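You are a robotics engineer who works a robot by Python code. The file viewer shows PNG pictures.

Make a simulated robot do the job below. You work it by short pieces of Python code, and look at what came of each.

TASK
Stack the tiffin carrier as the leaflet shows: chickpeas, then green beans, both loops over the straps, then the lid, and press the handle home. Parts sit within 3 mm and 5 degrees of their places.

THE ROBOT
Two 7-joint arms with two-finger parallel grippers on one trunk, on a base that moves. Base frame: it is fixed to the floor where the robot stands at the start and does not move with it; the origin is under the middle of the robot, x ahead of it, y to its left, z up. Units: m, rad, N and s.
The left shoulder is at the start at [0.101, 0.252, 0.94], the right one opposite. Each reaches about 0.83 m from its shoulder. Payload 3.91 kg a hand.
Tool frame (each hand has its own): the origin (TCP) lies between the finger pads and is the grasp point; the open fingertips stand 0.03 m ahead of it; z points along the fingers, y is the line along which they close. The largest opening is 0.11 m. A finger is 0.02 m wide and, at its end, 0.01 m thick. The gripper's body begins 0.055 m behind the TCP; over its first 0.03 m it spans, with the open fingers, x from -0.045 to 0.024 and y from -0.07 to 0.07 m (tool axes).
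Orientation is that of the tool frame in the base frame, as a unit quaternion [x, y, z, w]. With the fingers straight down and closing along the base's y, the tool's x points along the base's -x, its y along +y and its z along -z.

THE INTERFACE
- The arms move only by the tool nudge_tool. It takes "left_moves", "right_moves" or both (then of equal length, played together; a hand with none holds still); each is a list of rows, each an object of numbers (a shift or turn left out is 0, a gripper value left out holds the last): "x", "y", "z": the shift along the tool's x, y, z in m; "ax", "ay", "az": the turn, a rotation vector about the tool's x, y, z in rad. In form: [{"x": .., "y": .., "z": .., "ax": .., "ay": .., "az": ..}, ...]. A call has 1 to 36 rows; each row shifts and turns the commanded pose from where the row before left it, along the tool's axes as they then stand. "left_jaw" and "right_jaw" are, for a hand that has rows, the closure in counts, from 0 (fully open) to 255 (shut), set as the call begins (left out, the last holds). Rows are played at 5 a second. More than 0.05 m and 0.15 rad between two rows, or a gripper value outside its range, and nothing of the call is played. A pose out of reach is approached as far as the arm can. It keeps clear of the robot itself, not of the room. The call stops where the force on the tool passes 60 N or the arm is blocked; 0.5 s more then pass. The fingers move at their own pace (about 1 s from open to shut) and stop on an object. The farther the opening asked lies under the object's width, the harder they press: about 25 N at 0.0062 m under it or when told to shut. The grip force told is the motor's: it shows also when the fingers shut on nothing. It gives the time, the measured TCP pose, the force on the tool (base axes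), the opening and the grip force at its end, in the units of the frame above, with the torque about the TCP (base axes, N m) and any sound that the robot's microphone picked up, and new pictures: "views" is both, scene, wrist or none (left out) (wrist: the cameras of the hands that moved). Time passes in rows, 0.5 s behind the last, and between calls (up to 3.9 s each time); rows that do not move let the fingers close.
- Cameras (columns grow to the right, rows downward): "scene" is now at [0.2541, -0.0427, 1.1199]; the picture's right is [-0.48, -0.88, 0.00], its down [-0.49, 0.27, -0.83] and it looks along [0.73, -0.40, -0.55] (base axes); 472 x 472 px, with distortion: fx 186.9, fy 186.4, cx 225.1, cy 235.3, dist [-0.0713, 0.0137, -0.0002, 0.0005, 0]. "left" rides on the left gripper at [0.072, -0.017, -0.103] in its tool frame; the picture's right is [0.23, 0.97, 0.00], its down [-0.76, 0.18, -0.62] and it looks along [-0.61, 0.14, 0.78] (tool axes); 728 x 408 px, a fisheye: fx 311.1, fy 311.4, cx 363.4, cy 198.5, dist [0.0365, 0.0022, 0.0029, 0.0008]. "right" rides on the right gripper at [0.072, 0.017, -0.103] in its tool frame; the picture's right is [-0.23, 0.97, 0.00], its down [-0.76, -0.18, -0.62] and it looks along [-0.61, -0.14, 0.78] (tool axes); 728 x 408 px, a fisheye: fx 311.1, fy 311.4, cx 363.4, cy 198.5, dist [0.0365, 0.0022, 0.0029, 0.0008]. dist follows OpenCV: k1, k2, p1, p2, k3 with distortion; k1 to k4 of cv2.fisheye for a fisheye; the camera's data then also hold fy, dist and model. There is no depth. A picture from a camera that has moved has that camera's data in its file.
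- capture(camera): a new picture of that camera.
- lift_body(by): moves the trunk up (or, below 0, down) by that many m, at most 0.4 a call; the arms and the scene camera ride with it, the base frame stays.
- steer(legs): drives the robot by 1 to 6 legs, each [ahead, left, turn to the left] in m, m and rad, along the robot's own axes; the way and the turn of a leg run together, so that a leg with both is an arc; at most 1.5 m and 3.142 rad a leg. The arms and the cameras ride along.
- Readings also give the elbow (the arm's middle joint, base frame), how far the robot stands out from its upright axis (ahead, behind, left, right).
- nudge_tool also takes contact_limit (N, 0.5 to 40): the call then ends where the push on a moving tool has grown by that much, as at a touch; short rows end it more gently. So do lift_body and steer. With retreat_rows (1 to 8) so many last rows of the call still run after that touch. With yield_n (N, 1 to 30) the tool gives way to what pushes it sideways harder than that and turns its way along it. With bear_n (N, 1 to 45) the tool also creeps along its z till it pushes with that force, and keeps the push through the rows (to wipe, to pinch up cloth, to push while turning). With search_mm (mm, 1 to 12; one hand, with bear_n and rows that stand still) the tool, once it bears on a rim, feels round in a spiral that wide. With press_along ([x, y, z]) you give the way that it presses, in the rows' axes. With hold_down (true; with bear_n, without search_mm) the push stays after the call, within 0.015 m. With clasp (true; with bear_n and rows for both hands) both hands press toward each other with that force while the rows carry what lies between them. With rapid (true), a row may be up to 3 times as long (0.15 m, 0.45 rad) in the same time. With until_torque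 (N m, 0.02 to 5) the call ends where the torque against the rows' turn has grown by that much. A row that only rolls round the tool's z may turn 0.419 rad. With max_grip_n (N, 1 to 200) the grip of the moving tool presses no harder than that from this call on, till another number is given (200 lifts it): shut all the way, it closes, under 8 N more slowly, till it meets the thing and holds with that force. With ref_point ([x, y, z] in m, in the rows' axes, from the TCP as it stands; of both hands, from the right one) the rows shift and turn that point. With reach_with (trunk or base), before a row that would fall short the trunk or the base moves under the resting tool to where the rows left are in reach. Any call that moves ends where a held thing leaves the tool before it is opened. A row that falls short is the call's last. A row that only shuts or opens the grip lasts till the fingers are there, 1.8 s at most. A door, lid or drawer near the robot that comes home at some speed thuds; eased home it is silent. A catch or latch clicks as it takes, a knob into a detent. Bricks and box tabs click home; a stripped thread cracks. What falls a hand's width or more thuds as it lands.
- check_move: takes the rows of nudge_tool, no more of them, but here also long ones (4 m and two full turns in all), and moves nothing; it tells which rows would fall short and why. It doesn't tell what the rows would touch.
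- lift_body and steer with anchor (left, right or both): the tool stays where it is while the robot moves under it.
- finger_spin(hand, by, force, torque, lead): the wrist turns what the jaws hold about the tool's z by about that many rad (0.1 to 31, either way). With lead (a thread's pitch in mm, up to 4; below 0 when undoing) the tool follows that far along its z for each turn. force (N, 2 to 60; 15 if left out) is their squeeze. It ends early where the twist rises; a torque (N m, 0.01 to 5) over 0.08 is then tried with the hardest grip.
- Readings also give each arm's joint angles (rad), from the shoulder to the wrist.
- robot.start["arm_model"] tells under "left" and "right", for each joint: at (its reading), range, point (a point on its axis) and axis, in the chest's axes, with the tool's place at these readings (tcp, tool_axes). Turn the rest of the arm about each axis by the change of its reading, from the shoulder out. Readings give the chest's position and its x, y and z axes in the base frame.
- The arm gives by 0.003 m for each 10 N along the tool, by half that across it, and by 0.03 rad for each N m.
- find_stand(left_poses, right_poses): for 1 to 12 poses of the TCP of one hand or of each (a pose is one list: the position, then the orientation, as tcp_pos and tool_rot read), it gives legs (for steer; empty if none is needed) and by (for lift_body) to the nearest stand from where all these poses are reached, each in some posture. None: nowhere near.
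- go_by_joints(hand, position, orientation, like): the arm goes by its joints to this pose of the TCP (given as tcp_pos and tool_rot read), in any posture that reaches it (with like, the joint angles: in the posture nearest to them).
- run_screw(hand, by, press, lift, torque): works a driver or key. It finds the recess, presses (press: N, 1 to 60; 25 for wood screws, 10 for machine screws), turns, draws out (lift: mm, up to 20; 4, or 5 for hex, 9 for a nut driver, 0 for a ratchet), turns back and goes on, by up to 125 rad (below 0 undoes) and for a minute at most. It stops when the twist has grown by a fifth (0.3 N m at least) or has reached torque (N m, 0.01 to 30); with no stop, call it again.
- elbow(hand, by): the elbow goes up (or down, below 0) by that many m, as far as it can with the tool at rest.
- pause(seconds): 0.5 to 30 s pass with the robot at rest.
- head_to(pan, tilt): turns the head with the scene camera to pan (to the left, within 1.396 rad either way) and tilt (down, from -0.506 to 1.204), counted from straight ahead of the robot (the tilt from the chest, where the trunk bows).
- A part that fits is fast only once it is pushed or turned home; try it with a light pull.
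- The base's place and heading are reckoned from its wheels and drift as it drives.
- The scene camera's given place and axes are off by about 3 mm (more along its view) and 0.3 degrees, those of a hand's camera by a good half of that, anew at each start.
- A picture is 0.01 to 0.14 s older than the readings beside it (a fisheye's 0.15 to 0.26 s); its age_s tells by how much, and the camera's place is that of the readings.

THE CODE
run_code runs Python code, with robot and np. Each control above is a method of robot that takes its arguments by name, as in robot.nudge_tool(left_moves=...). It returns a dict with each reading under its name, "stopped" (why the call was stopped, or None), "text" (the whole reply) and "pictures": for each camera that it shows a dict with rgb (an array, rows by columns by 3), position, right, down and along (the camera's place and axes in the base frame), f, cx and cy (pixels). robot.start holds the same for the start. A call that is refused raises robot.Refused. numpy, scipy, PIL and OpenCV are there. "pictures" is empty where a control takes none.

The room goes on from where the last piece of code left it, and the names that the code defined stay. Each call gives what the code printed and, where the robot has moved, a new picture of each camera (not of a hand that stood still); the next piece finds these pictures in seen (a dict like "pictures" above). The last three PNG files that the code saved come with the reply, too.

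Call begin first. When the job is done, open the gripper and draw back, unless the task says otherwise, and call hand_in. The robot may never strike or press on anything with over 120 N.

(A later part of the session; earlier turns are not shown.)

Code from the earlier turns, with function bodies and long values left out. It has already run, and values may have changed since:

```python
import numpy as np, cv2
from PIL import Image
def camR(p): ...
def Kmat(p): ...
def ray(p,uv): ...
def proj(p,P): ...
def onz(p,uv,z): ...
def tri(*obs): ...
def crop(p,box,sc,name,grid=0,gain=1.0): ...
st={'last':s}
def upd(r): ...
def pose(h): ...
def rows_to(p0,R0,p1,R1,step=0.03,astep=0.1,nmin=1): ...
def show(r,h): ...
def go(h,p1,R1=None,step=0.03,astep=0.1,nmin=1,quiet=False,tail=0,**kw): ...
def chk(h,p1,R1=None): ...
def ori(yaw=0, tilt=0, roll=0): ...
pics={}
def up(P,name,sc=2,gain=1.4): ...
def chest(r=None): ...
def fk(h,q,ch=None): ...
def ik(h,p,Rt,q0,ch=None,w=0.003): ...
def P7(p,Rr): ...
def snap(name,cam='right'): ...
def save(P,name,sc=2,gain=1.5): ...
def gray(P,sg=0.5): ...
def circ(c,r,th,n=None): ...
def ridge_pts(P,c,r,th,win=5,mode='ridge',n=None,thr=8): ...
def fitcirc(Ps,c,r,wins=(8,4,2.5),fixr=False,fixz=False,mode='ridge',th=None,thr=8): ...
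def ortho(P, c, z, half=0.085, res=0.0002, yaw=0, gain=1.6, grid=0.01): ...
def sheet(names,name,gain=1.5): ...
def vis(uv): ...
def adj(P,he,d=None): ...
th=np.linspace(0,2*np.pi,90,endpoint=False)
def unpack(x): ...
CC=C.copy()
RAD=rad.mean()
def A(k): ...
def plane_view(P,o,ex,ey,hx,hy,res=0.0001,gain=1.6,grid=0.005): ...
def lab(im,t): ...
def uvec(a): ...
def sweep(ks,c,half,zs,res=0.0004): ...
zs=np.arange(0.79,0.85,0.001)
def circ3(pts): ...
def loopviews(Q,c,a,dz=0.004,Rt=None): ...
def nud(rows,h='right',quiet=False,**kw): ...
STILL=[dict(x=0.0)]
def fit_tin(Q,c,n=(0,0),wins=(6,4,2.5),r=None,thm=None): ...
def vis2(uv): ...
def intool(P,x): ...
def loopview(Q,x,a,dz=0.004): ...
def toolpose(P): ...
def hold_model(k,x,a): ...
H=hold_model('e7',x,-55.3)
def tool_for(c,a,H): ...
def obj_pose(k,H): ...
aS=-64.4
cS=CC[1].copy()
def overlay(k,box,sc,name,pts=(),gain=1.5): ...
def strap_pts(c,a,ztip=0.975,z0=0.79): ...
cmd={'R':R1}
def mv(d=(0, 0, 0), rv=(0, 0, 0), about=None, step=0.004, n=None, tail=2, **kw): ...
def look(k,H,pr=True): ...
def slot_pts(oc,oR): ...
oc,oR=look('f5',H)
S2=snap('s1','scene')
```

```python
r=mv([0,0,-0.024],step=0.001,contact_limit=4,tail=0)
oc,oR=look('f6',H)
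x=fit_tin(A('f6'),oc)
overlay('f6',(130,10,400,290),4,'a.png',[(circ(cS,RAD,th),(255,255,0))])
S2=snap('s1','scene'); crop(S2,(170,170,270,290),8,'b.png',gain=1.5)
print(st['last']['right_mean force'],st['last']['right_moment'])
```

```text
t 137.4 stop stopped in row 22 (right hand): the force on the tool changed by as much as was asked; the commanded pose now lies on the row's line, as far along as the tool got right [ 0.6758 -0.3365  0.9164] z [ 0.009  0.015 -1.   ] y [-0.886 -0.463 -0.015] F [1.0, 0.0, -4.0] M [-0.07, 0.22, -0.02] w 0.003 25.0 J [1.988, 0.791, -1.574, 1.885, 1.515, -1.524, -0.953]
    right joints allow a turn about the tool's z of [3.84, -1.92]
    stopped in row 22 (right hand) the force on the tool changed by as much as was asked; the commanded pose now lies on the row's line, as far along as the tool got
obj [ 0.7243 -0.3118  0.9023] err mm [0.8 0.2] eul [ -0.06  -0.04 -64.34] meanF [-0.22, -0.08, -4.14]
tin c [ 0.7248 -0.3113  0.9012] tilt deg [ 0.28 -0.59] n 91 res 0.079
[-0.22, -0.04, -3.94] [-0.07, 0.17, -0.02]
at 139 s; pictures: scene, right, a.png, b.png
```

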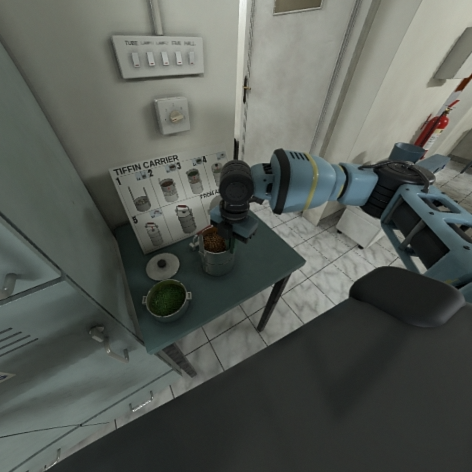

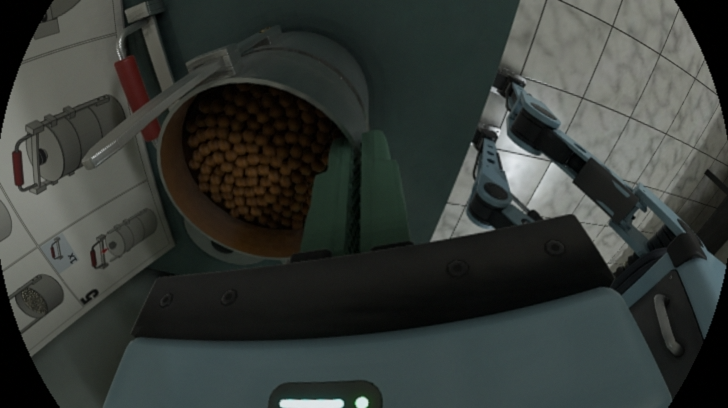

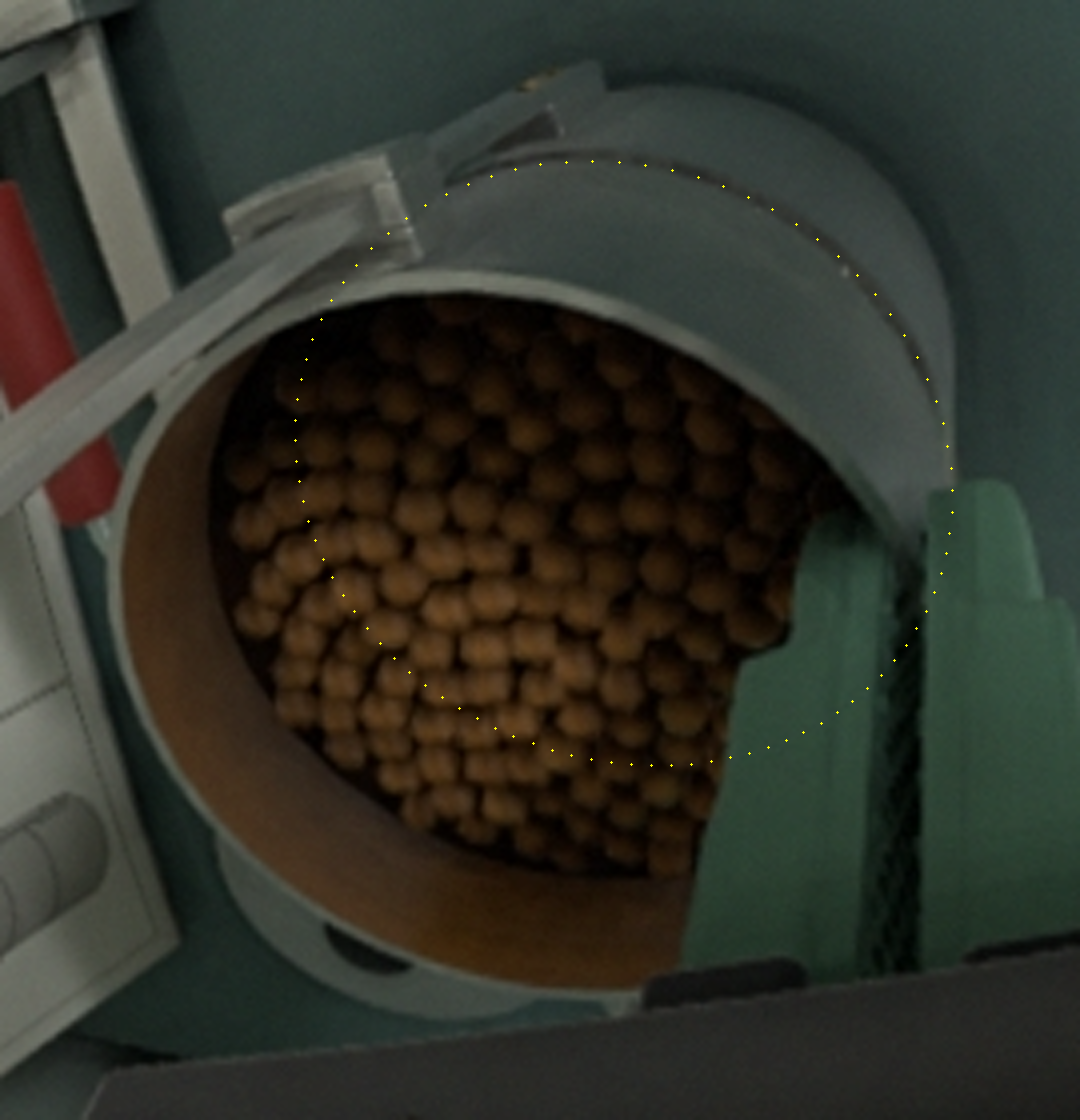

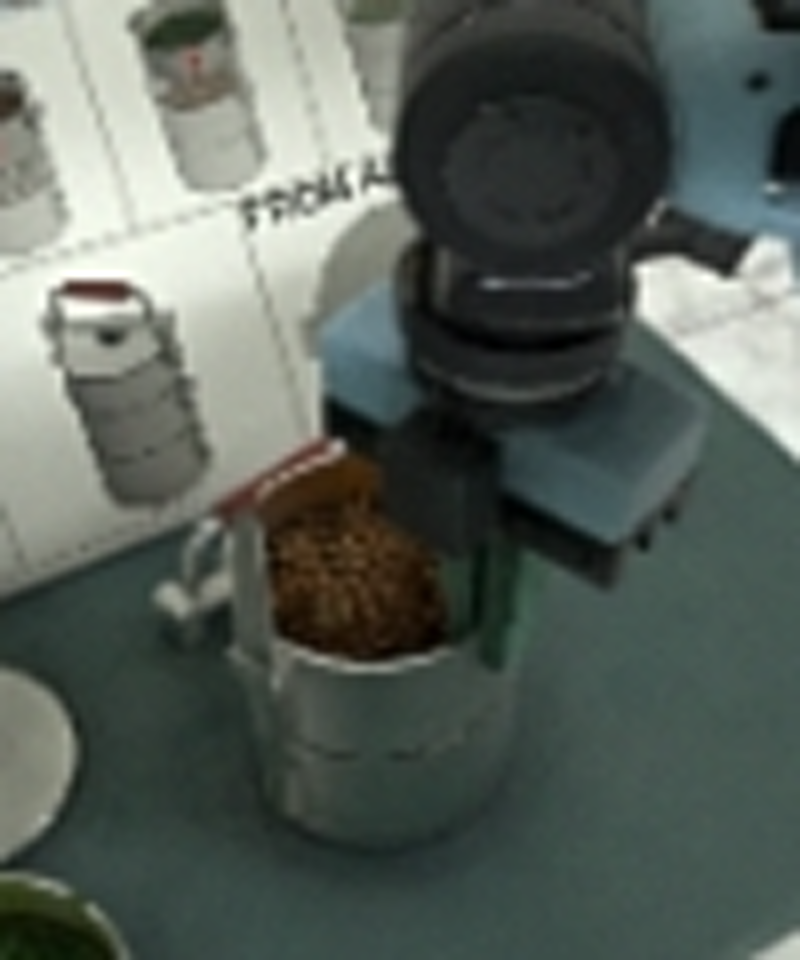

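```python
for i in range(4):
    r=mv([0,0,-0.001],tail=4)
    if r['right_mean force'][2]>0.0: break
oc,oR=look('f7',H)
x=fit_tin(A('f7'),oc)
overlay('f7',(130,10,400,290),4,'a.png',[])
```

```text
t 140.5 stop None right [ 0.6753 -0.3365  0.916 ] z [ 0.009  0.015 -1.   ] y [-0.886 -0.463 -0.015] F [0.6, -0.5, -3.4] M [-0.08, 0.19, -0.02] w 0.003 24.7 J [1.986, 0.791, -1.574, 1.887, 1.515, -1.522, -0.951]
    left_mean force [-0.08, 0.08, 0.23]
    right_mean force [-0.21, 0.15, -3.96]
    right joints allow a turn about the tool's z of [3.84, -1.92]
t 141.6 stop None right [ 0.675  -0.3354  0.9149] z [ 0.013  0.013 -1.   ] y [-0.886 -0.463 -0.017] F [0.6, -0.2, -2.2] M [-0.11, 0.15, -0.01] w 0.003 24.6 J [1.984, 0.791, -1.574, 1.887, 1.511, -1.52, -0.953]
    left_mean force [0.06, -0.2, -0.16]
    right_mean force [-0.04, 0.17, -1.9]
    right joints allow a turn about the tool's z of [3.84, -1.92]
t 142.7 stop None right [ 0.675  -0.3354  0.9149] z [ 0.013  0.013 -1.   ] y [-0.886 -0.463 -0.017] F [-0.6, 0.4, -1.9] M [-0.1, 0.21, -0.01] w 0.003 24.8 J [1.984, 0.792, -1.574, 1.887, 1.511, -1.52, -0.953]
    left_mean force [-0.03, -0.11, -0.28]
    right_mean force [0.3, 0.05, -1.52]
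    right joints allow a turn about the tool's z of [3.84, -1.92]
t 143.8 stop None right [ 0.6749 -0.3354  0.9149] z [ 0.013  0.013 -1.   ] y [-0.886 -0.463 -0.017] F [0.2, 0.6, 2.6] M [-0.09, 0.14, -0.03] w 0.003 25.2 J [1.984, 0.792, -1.574, 1.887, 1.51, -1.52, -0.953]
    left_mean force [0.23, 0.03, 0.06]
    right_mean force [0.53, 0.15, 2.63]
    right joints allow a turn about the tool's z of [3.84, -1.92]
obj [ 0.7231 -0.3119  0.9031] err mm [-0.4  0.1] eul [  0.03   0.02 -64.29] meanF [0.32, -0.42, 2.82]
tin c [ 0.7235 -0.3115  0.9021] tilt deg [ 0.27 -0.52] n 96 res 0.074
at 145 s; pictures: scene, a.png
```

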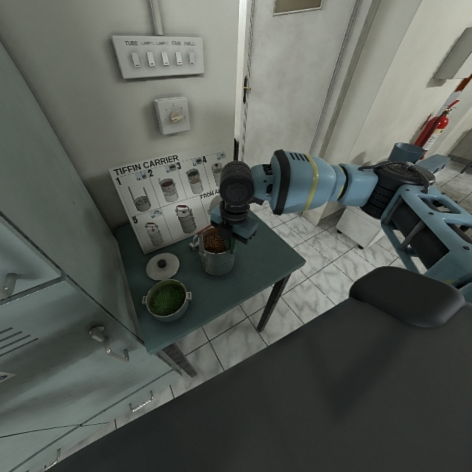

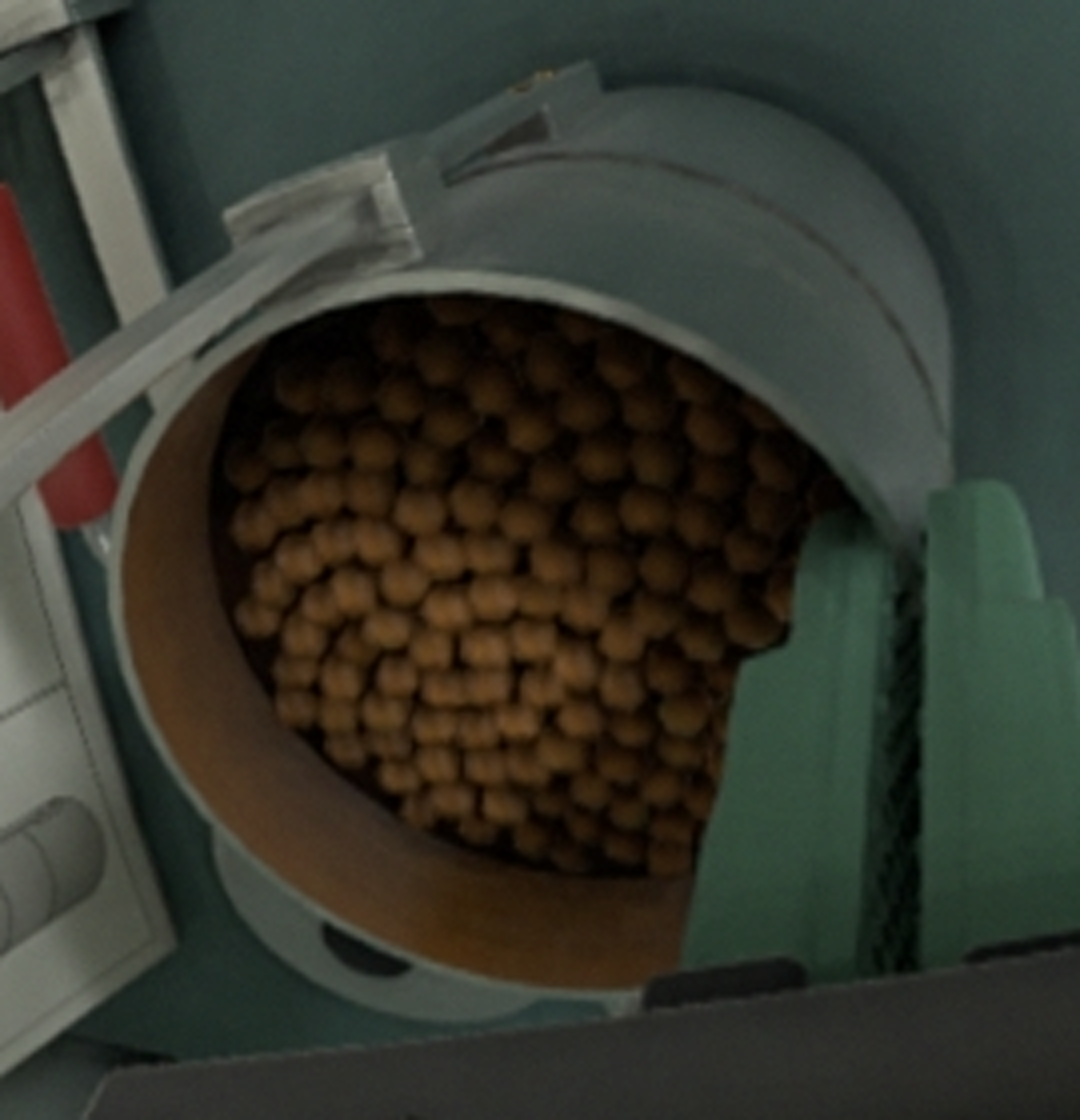

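```python
nud(STILL*5,right_jaw=200)
mv([0,0,0.03],step=0.005,contact_limit=4,tail=0)
mv([0,0,0.11],step=0.02)
go('right',[0.69,-0.36,1.06],ori(100),tail=2,right_jaw=0); snap('g1')
go('right',[0.71,-0.32,1.06],ori(0),tail=2); snap('g2')
for k in ['g1','g2']:
    fitcirc([A(k)],np.r_[cS[:2],0.902],RAD,wins=(5,2.5),fixr=True)
c2=fitcirc([A('g1'),A('g2')],np.r_[cS[:2],0.902],RAD,wins=(5,2.5),fixr=True)
overlay('g1',(230,0,470,240),4,'a.png',[(strap_pts(cS,aS,z0=0.93),(255,0,0))])
overlay('g2',(250,0,520,240),4,'b.png',[(strap_pts(cS,aS,z0=0.93),(255,0,0))])
```

```text
t 146.7 stop None right [ 0.6747 -0.3355  0.9149] z [ 0.013  0.013 -1.   ] y [-0.886 -0.463 -0.017] F [0.2, 1.0, 0.3] M [-0.01, 0.0, -0.01] w 0.024 0.0 J [1.984, 0.792, -1.574, 1.887, 1.511, -1.522, -0.953]
    left_mean force [-0.21, 0.32, 0.2]
    right_mean force [0.07, 0.12, -0.07]
    right joints allow a turn about the tool's z of [3.84, -1.92]
t 148.2 stop None right [ 0.6764 -0.3363  0.9417] z [ 0.01   0.013 -1.   ] y [-0.886 -0.463 -0.015] F [-0.4, 0.2, 0.0] M [0.0, -0.01, 0.0] w 0.024 0.1 J [2.023, 0.791, -1.539, 1.887, 1.557, -1.573, -0.953]
    right joints allow a turn about the tool's z of [3.84, -1.92]
t 149.9 stop None right [ 0.6767 -0.3356  1.051 ] z [ 0.013  0.013 -1.   ] y [-0.886 -0.463 -0.017] F [-1.2, 0.8, -0.4] M [0.01, 0.0, 0.03] w 0.024 0.0 J [2.169, 0.763, -1.426, 1.833, 1.723, -1.756, -0.956]
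    left_mean force [0.1, -0.03, -0.3]
    right_mean force [-0.03, 0.02, 0.01]
    right joints allow a turn about the tool's z of [4.014, -1.92]
t 151.2 stop None right [ 0.6883 -0.361   1.0615] z [-0.     0.003 -1.   ] y [-0.985 -0.173 -0.   ] F [0.1, -0.5, 0.8] M [-0.01, 0.0, 0.02] w 0.11 0.0 J [2.185, 0.785, -1.424, 1.765, 1.728, -1.794, -0.737]
    left_mean force [0.17, 0.21, -0.18]
    right_mean force [0.1, 0.05, -0.14]
    right joints allow a turn about the tool's z of [3.665, -2.269]
t 156.4 stop None right [ 0.7115 -0.3187  1.0589] z [-0.002 -0.002 -1.   ] y [-0.002  1.    -0.002] F [0.1, -0.3, -0.9] M [-0.02, -0.02, -0.02] w 0.11 0.0 J [2.253, 0.654, -1.532, 1.651, 1.756, -1.728, 1.018]
    left_mean force [0.29, -0.15, 0.02]
    right_mean force [0.15, -0.27, 0.0]
    right joints allow a turn about the tool's z of [1.92, -4.014]
circle [ 0.724  -0.3122  0.9014  0.0537] n [110] med res mm 0.09
circle [ 0.7236 -0.3113  0.9014  0.0537] n [119] med res mm 0.08
circle [ 0.724  -0.3116  0.9006  0.0537] n [110, 119] med res mm 0.25
at 157 s; pictures: scene, right, a.png, b.png
```

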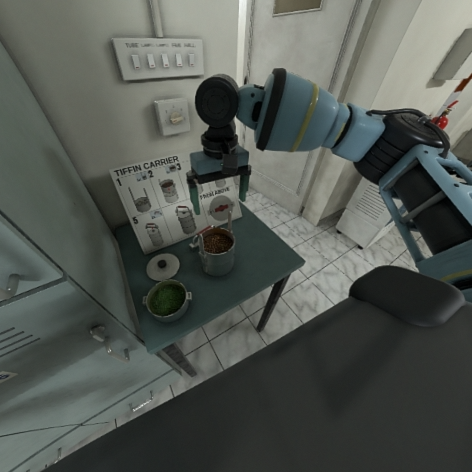

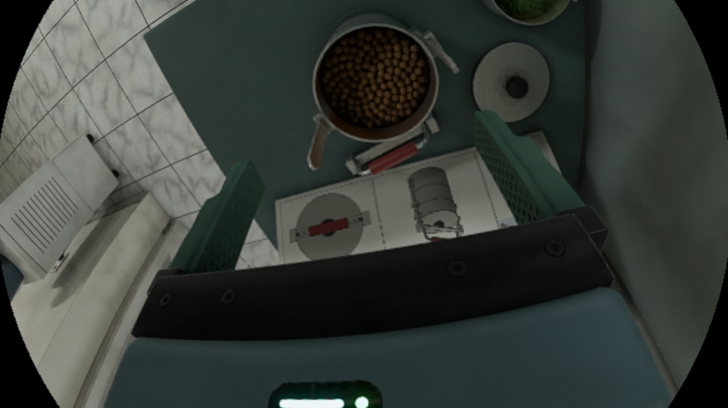

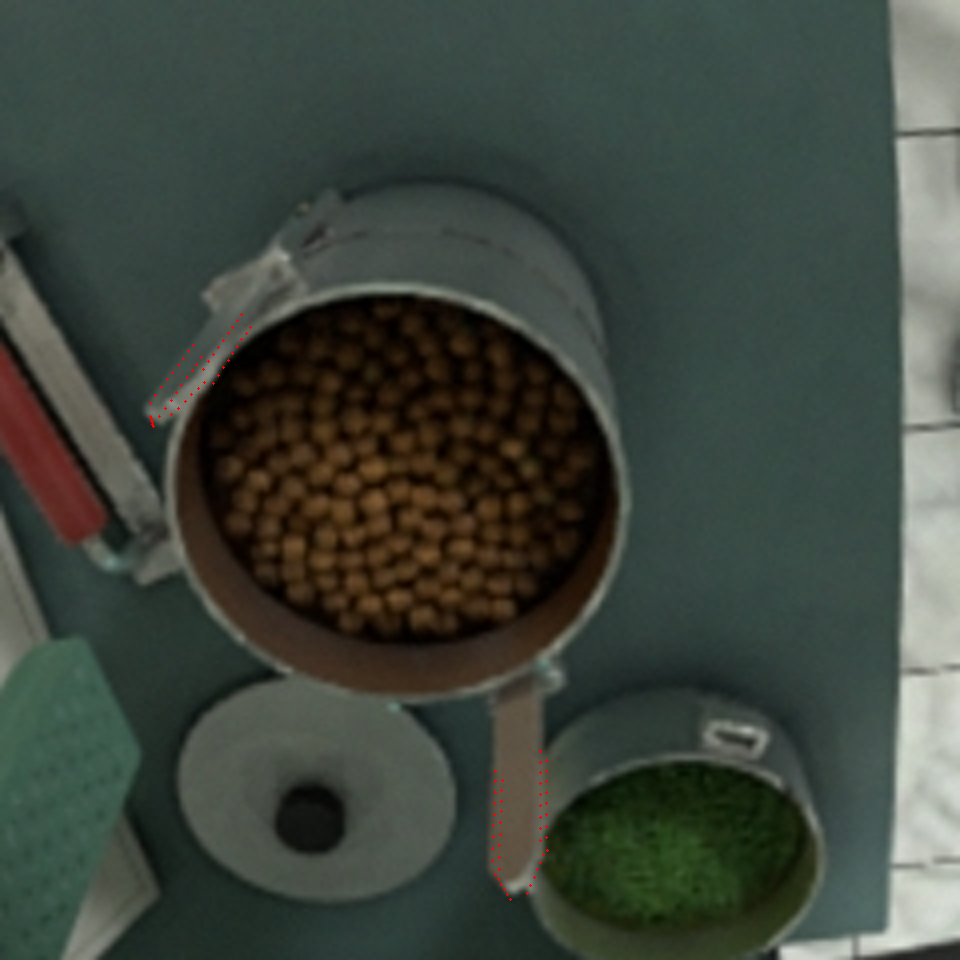

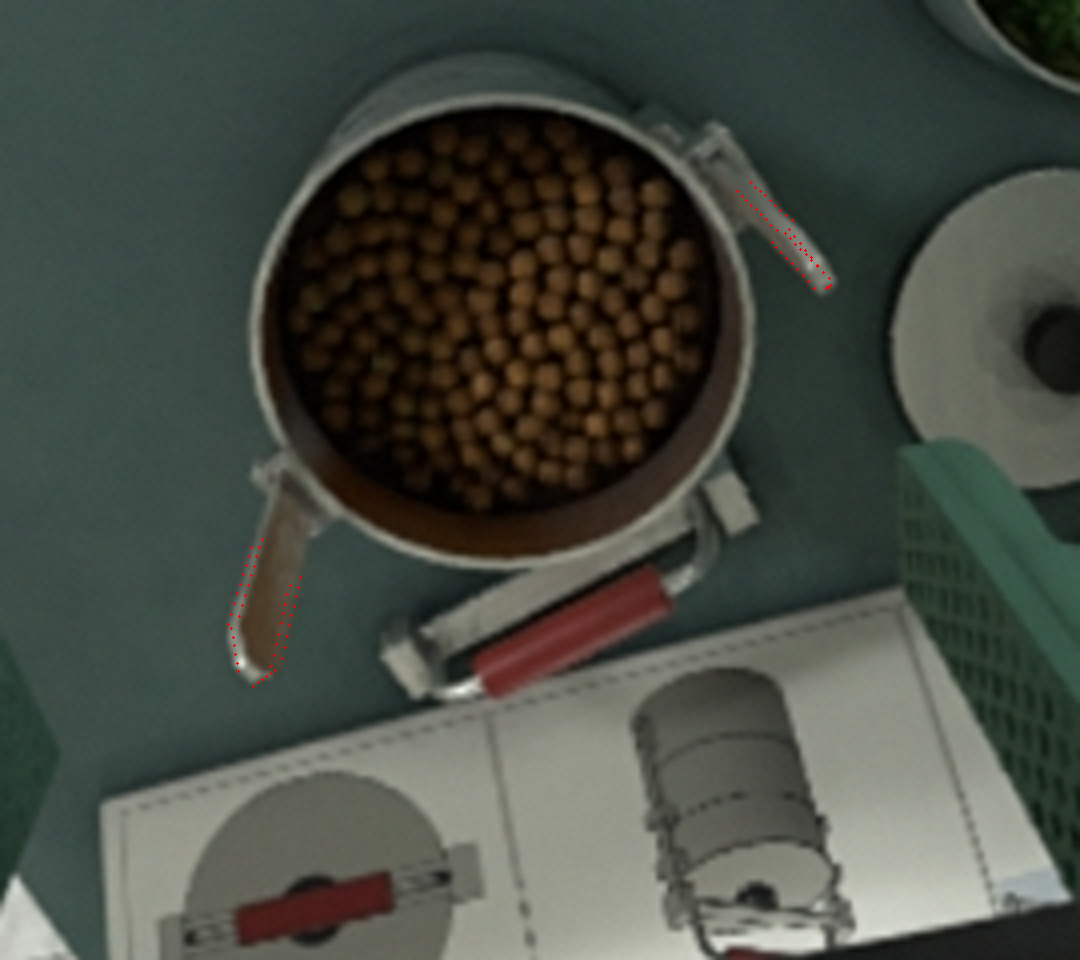

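```python
cS=np.r_[0.7238,-0.3118,0.901]
print(onz(A('c3'),[(440,61),(447,160)],0.824)-CC[2], onz(A('b1'),[(515,44),(569,106)],0.824)-CC[2])
d=onz(A('c3'),[(440,61)],0.824)[0]-CC[2]; aB=np.degrees(np.arctan2(d[1],d[0])); print(aB)
gB=CC[2]+0.0535*uvec(aB-90); print(gB)
for z in (1.03,0.9,0.845):
    q,e=ik('right',np.r_[gB[:2],z],ori(aB+180),st['last']['right_joint angles']); print(q,e,fk('right',q)[2][3:6])
print('locker side',onz(A('c2'),[(110,58),(215,152)],0.779),onz(A('b3'),[(270,222),(400,223)],0.779))
```

```text
[[-0.0179 -0.0589 -0.005 ]
 [ 0.0175  0.0584 -0.005 ]] [[-0.0201 -0.0594 -0.005 ]
 [ 0.0186  0.0591 -0.005 ]]
-106.88149363110462
[ 0.5971 -0.1108  0.829 ]
[ 2.1858  0.1949 -1.4728  1.7909  1.7382 -1.6616  0.338 ] 2.798579867932811e-05 [[ 0.5808 -0.4172  1.1871]
 [ 0.6061 -0.3186  1.201 ]
 [ 0.5971 -0.1107  1.22  ]]
[ 2.0084  0.1955 -1.6755  1.8148  1.5134 -1.4709  0.3511] 2.866295480121081e-05 [[ 0.5845 -0.4174  1.1223]
 [ 0.6088 -0.3183  1.1108]
 [ 0.5971 -0.1107  1.09  ]]
[ 1.9315  0.182  -1.7588  1.7756  1.4216 -1.3908  0.3446] 3.174794747397664e-05 [[ 0.5825 -0.4133  1.0944]
 [ 0.6073 -0.316   1.0724]
 [ 0.5971 -0.1107  1.035 ]]
locker side [[ 0.9314  0.0034  0.779 ]
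 [ 0.7248 -0.0205  0.779 ]] [[ 0.8347 -0.0066  0.779 ]
 [ 0.5993 -0.0347  0.779 ]]
at 157 s; pictures: none, as the robot has not moved
```

```python
aB=-107.3; gB=CC[2]+0.0535*uvec(aB-90)
go('right',[0.61,-0.16,1.04],ori(aB+180),tail=1,right_jaw=190)
go('right',[gB[0],gB[1]-0.01,0.93],ori(aB+180),step=0.01,contact_limit=6)
P=snap('h1'); c=fitcirc([A('h1')],CC[2],RAD,wins=(6,2.5),fixr=True)
save(P,'a.png')
S2=snap('s1','scene'); crop(S2,(60,150,300,390),4,'b.png',gain=1.5)
```

```text
t 160.4 stop None right [ 0.608  -0.1602  1.0415] z [ 0.    -0.007 -1.   ] y [-0.953  0.303 -0.002] F [0.3, 0.8, -0.1] M [0.01, -0.01, 0.0] w 0.028 0.1 J [2.22, 0.333, -1.457, 1.859, 1.773, -1.691, 0.286]
    right joints allow a turn about the tool's z of [2.793, -3.316]
t 165.6 stop None right [ 0.5996 -0.119   0.9291] z [ 0.005  0.004 -1.   ] y [-0.955  0.296 -0.004] F [-0.3, 0.5, -0.4] M [0.03, 0.03, -0.01] w 0.028 0.1 J [2.051, 0.227, -1.602, 1.847, 1.557, -1.538, 0.353]
    right joints allow a turn about the tool's z of [2.618, -3.316]
circle [ 0.6481 -0.1272  0.8295  0.0537] n [104] med res mm 0.07
at 168 s; pictures: scene, right, a.png, b.png
```

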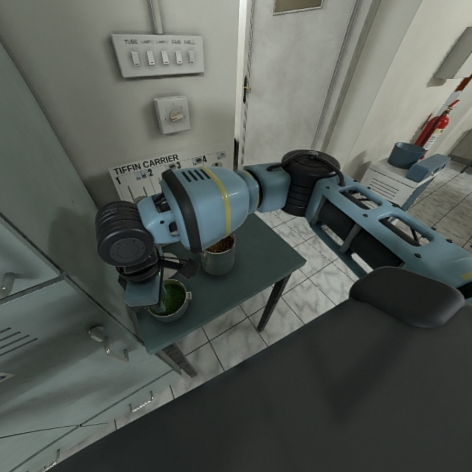

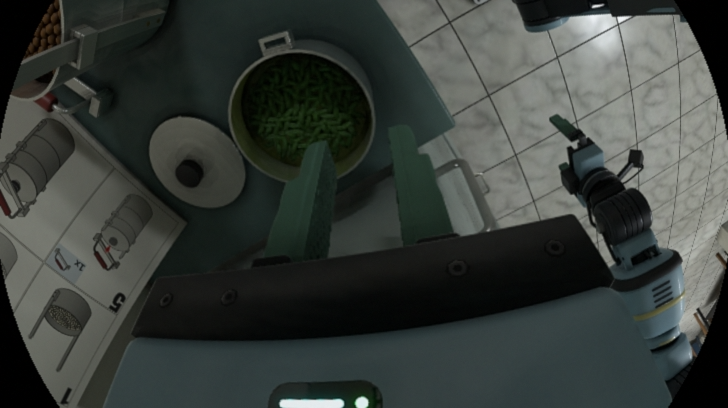

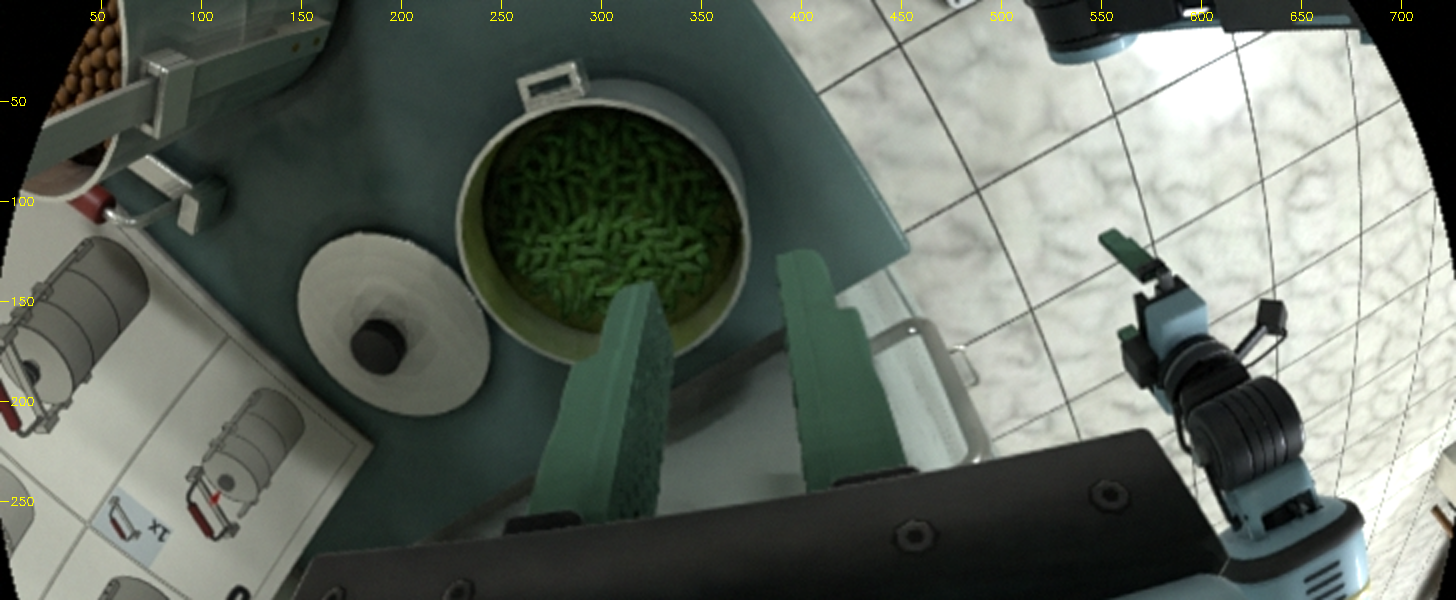

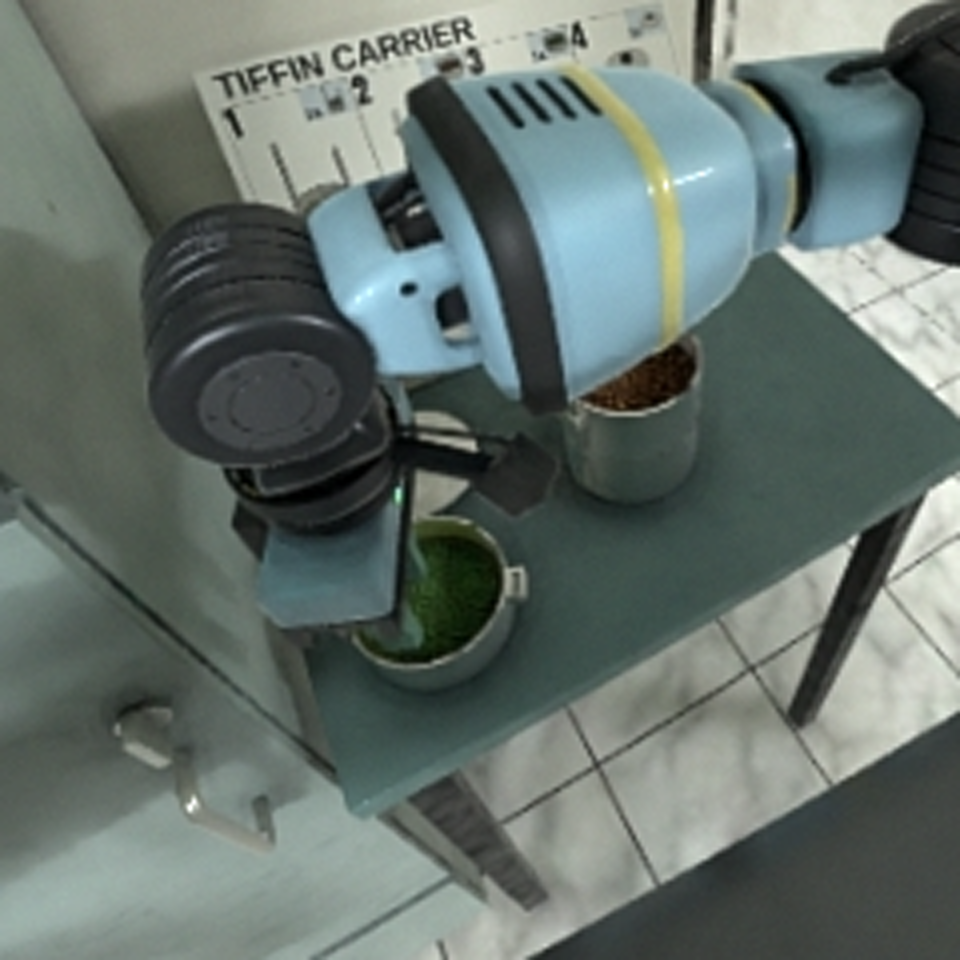

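```python
def goc(k,p1,R1,gain=1.0,**kw):
    tp,Rt=toolpose(pics[k]); cmd['R']=Rt
    return mv((np.array(p1)-tp)*gain,(R1*Rt.inv()).as_rotvec()*gain,**kw)
cB=c[:3].copy(); gB=cB+0.0532*uvec(aB-90)
goc('h1',[gB[0],gB[1],0.872],ori(aB+180),contact_limit=5,tail=0)
P=snap('h2'); c=fitcirc([A('h2')],cB,RAD,wins=(6,2.5),fixr=True)
tp,Rt=toolpose(P); print('in tool',Rt.inv().apply(c[:3]-tp),Rt.as_matrix())
Image.fromarray(loopview(A('h2'),np.r_[c[:3],0,0],aB,dz=0.005)).save('a.png')
print('food',sweep(['h1','h2'],cB,0.015,zs))
```

```text
t 171.1 stop None right [ 0.5967 -0.1108  0.8699] z [-0.     0.007 -1.   ] y [-0.955  0.296  0.002] F [-0.2, -0.4, -0.4] M [-0.02, 0.0, -0.01] w 0.028 0.0 J [1.957, 0.195, -1.686, 1.803, 1.456, -1.457, 0.351]
    right joints allow a turn about the tool's z of [2.618, -3.316]
circle [ 0.6488 -0.1262  0.8294  0.0537] n [103] med res mm 0.07
in tool [-0.0005 -0.0535  0.0422] [[-0.2952 -0.9554 -0.002 ]
 [-0.9554  0.2952  0.0065]
 [-0.0056  0.0038 -1.    ]]
food (np.float64(0.817), np.float64(0.73))
at 172 s; pictures: scene, right, a.png
```

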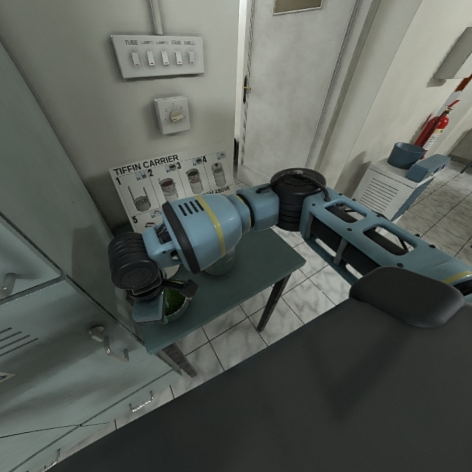

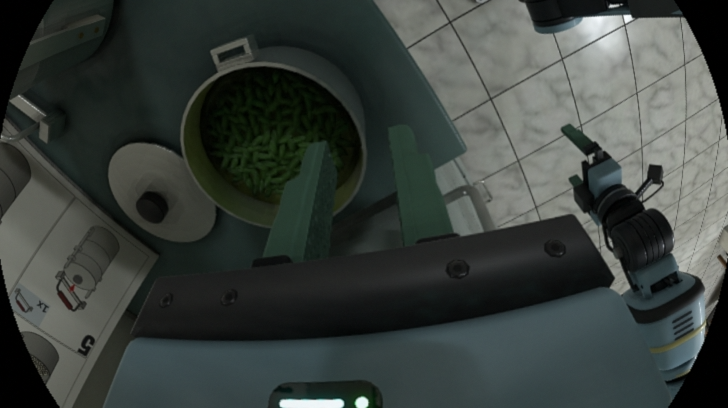

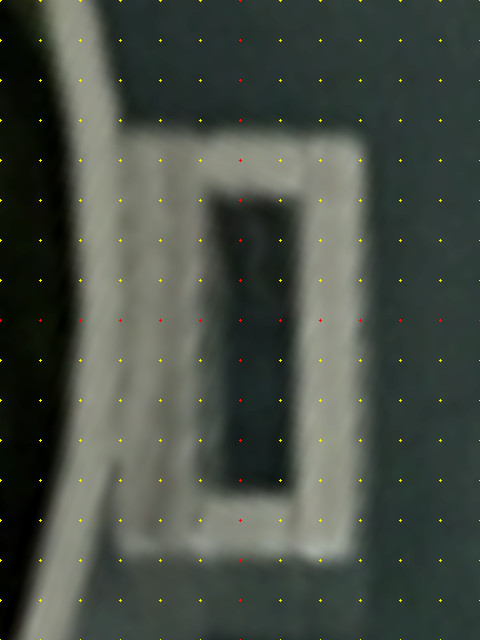

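```python
print('food',sweep(['h2','c3','b1','c2'],cB,0.015,zs),sweep(['h1','c2'],cB,0.015,zs),sweep(['h1','g1'],cB,0.015,zs))
cB=c[:3].copy(); aB=-108.0; gB=cB+0.0532*uvec(aB-90)
r=goc('h2',[gB[0],gB[1],0.8445],ori(aB+180),step=0.003,contact_limit=2.5,tail=0)
P=snap('h3'); c=fitcirc([A('h3')],cB,RAD,wins=(6,2.5),fixr=True)
tp,Rt=toolpose(P); print('in tool',Rt.inv().apply(c[:3]-tp),st['last']['right_mean force'])
```

```text
food (np.float64(0.812), np.float64(0.5)) (np.float64(0.812), np.float64(0.47)) (np.float64(0.811), np.float64(0.29))
t 174.5 stop None right [ 0.5977 -0.1106  0.842 ] z [-0.006 -0.002 -1.   ] y [-0.95   0.311  0.005] F [-0.3, -0.6, 0.3] M [0.02, -0.01, -0.01] w 0.028 0.1 J [1.909, 0.182, -1.719, 1.768, 1.408, -1.431, 0.358]
    right joints allow a turn about the tool's z of [2.793, -3.316]
circle [ 0.6488 -0.127   0.8292  0.0537] n [93] med res mm 0.08
in tool [-0.0005 -0.0536  0.0142] [0.14, 0.23, -0.22]
at 176 s; pictures: scene, right
```

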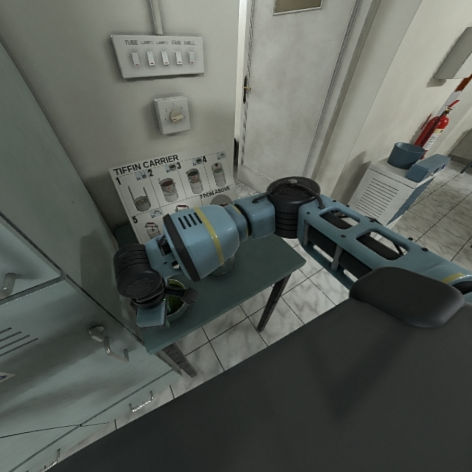

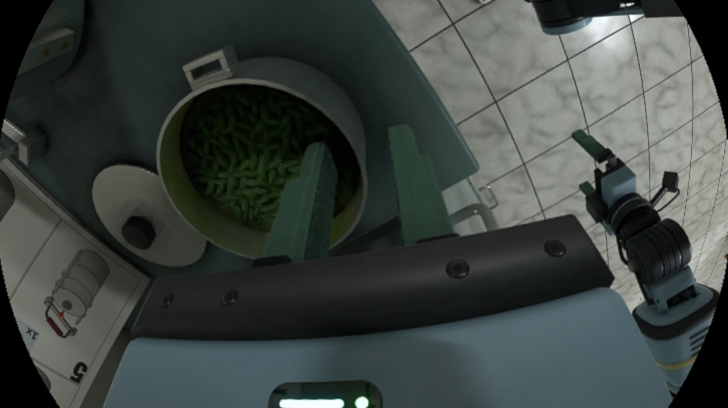

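```python
r=nud(STILL*6,right_jaw=255)
mv([0,0,0.04],step=0.005,tail=3)
P=snap('h4'); tp,Rt=toolpose(P)
x=fit_tin(A('h4'),tp+Rt.apply([0,-0.053,0.015]),wins=(8,5,3,2.5))
print(hold_model('h4',x,-108)[0])
Image.fromarray(loopview(A('h4'),x,-109,dz=0.005)).save('a.png')
```

```text
t 177.3 stop None right [ 0.5977 -0.1105  0.8424] z [-0.003 -0.002 -1.   ] y [-0.951  0.31   0.002] F [0.2, 0.5, -0.3] M [-0.05, -0.04, 0.06] w 0.0028 24.9 J [1.911, 0.182, -1.719, 1.77, 1.408, -1.431, 0.358]
    left_mean force [-0.15, -0.14, 0.0]
    right_mean force [0.0, 0.3, 0.07]
    right joints allow a turn about the tool's z of [2.793, -3.316]
t 179.6 stop None right [ 0.5989 -0.1088  0.8848] z [-0.005 -0.004 -1.   ] y [-0.95   0.313  0.004] F [0.3, -0.3, -2.0] M [0.05, 0.15, 0.03] w 0.0028 25.1 J [1.984, 0.185, -1.669, 1.796, 1.491, -1.482, 0.368]
    left_mean force [0.16, -0.01, -0.13]
    right_mean force [-0.13, -0.04, -2.49]
    right joints allow a turn about the tool's z of [2.618, -3.316]
tin c [ 0.6478 -0.1247  0.8695] tilt deg [0.1  0.91] n 96 res 0.088
[-0.     -0.0534  0.0153]
at 181 s; pictures: scene, right, a.png
```

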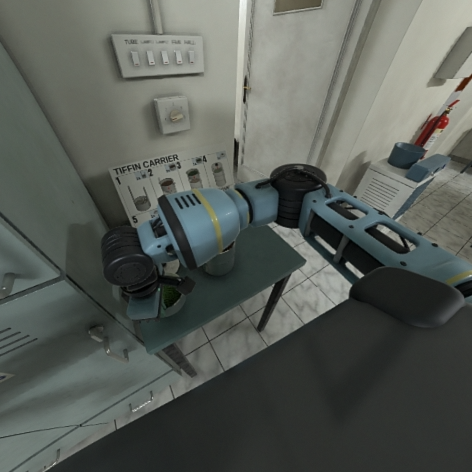

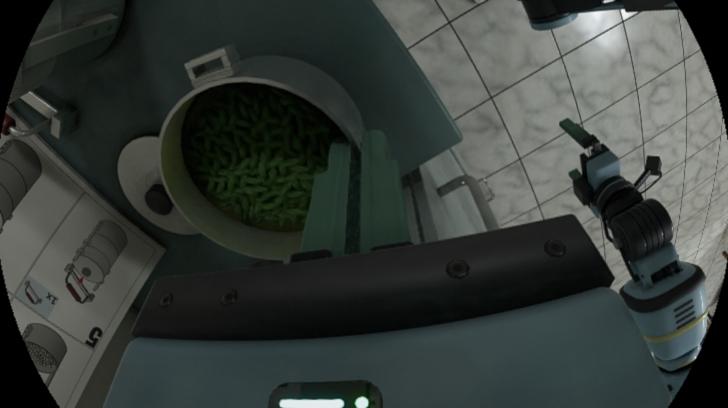

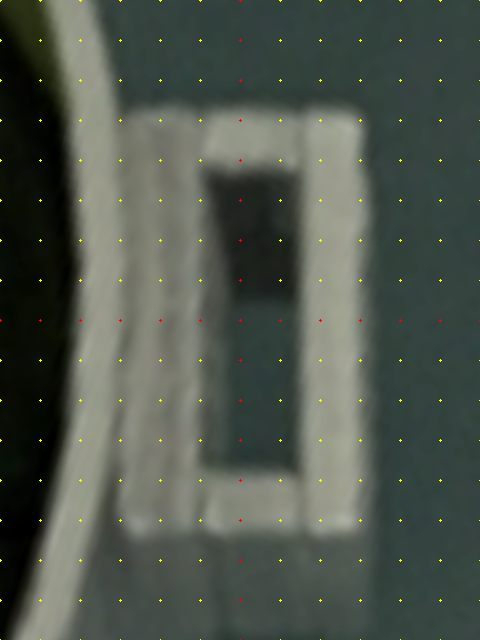

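```python
H=hold_model('h4',x,-109.0)
mv([0,-0.012,0.19],step=0.012,tail=2)
P=snap('h5')
p1,R1=tool_for([cS[0],cS[1],1.055],aS,H)
chk('right',p1,R1)
goc('h5',p1,R1,step=0.012,tail=3)
oc,oR=look('i1',H)
x=fit_tin(A('i1'),oc); print(hold_model('i1',x,aS)[0],H[0])
overlay('i1',(140,0,420,270),4,'a.png',[(strap_pts(cS,aS,z0=0.9),(255,0,0)),(circ(cS,RAD,th),(255,255,0)),(slot_pts(oc,oR),(0,255,255))])
```

```text
t 184.3 stop None right [ 0.5984 -0.1196  1.0743] z [-0.005 -0.004 -1.   ] y [-0.95   0.313  0.004] F [0.2, 0.4, -2.8] M [0.03, 0.11, -0.01] w 0.0028 24.9 J [2.253, 0.206, -1.412, 1.756, 1.82, -1.731, 0.337]
    left_mean force [-0.25, 0.0, 0.19]
    right_mean force [-0.09, -0.03, -2.25]
    right joints allow a turn about the tool's z of [2.967, -3.316]
every row is in reach
t 191.6 stop None right [ 0.6755 -0.3374  1.0709] z [ 0.011  0.003 -1.   ] y [-0.896 -0.445 -0.011] F [-0.5, 0.6, -2.0] M [-0.07, 0.09, -0.01] w 0.0028 24.4 J [2.22, 0.754, -1.417, 1.813, 1.756, -1.796, -0.937]
    left_mean force [0.37, 0.0, -0.16]
    right_mean force [-0.07, -0.04, -2.69]
    right joints allow a turn about the tool's z of [4.014, -2.094]
obj [ 0.7239 -0.3142  1.0576] err mm [ 0.1 -2.4] eul [  0.32  -0.07 -64.44] meanF [-0.08, -0.02, -2.39]
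tin c [ 0.7238 -0.3142  1.0576] tilt deg [ 0.27 -0.09] n 65 res 0.067
[-0.0001 -0.0534  0.0153] [-0.     -0.0534  0.0153]
at 193 s; pictures: scene, right, a.png
```

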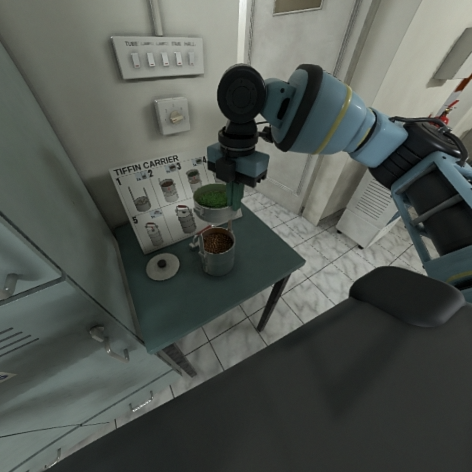

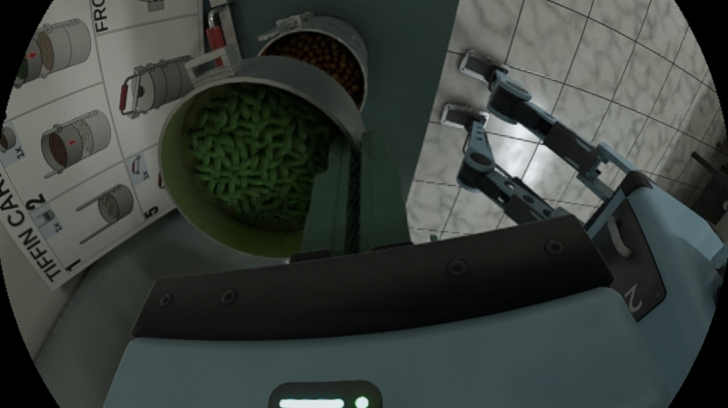

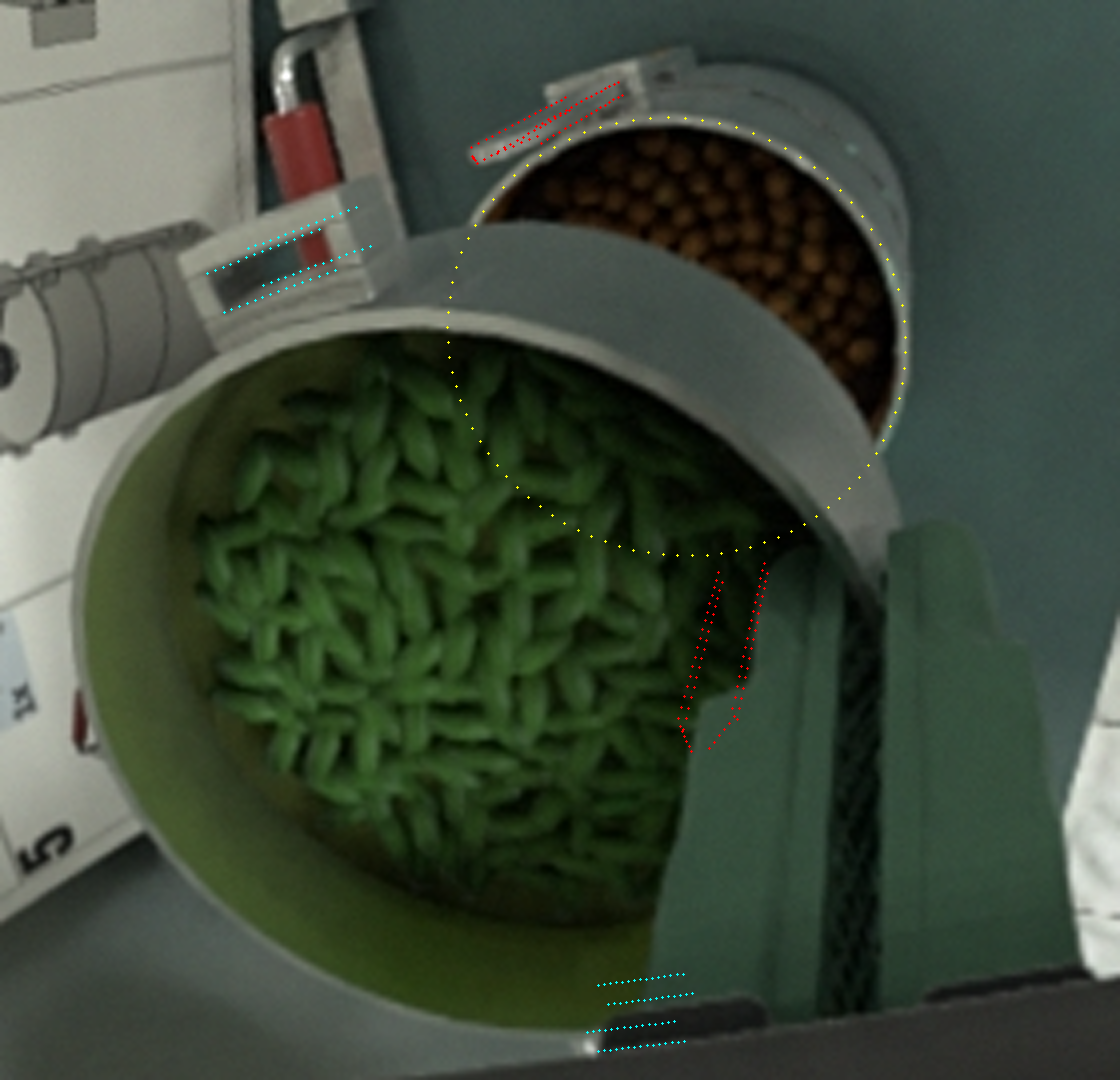

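```python
mv([0,0.0024,-0.005],rv=-0.004*uvec(aS),about=0.053*uvec(aS+90),n=2)
mv([0,0,-0.055],contact_limit=2.5,tail=0)
oc,oR=look('i2',H)
def below(k,zr,arc=(-150,-55)):
    t=np.radians(np.linspace(arc[0],arc[1],60))
    return fitcirc([A(k)],np.r_[cS[:2],zr],RAD,wins=(3,2.5),fixr=True,fixz=True,th=t,thr=5)
cb=below('i2',0.901,(-165,-70)); print('rel mm',((oc-cb[:3])*1000).round(1),'along',round((oc-cb[:3])@uvec(aS)*1000,2))
overlay('i2',(170,10,380,130),6,'a.png',[(strap_pts(cb,aS,z0=0.9),(255,0,0)),(circ(cb[:3],RAD,th),(255,255,0)),(slot_pts(oc,oR),(0,255,255))])
```

```text
t 193.4 stop None right [ 0.6764 -0.3365  1.0656] z [ 0.008  0.002 -1.   ] y [-0.896 -0.445 -0.008] F [0.5, 0.3, -2.4] M [-0.07, 0.11, 0.0] w 0.0028 25.2 J [2.213, 0.749, -1.421, 1.815, 1.751, -1.791, -0.934]
    left_mean force [0.09, 0.29, -0.11]
    right_mean force [0.5, -0.34, -2.2]
    right joints allow a turn about the tool's z of [4.014, -2.094]
t 196.6 stop None right [ 0.6754 -0.3339  1.0107] z [ 0.008  0.002 -1.   ] y [-0.896 -0.445 -0.008] F [0.0, -0.6, -3.4] M [-0.06, 0.12, 0.01] w 0.0028 24.5 J [2.098, 0.77, -1.464, 1.862, 1.651, -1.696, -0.929]
    right joints allow a turn about the tool's z of [3.84, -1.92]
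obj [ 0.724  -0.3115  0.9962] err mm [0.2 0.3] eul [ -0.16   0.02 -64.38] meanF [-0.28, 0.12, -2.63]
circle [ 0.7233 -0.3116  0.901   0.0537] n [60] med res mm 0.07
rel mm [ 0.8  0.2 95.2] along 0.19
at 198 s; pictures: scene, right, a.png
```

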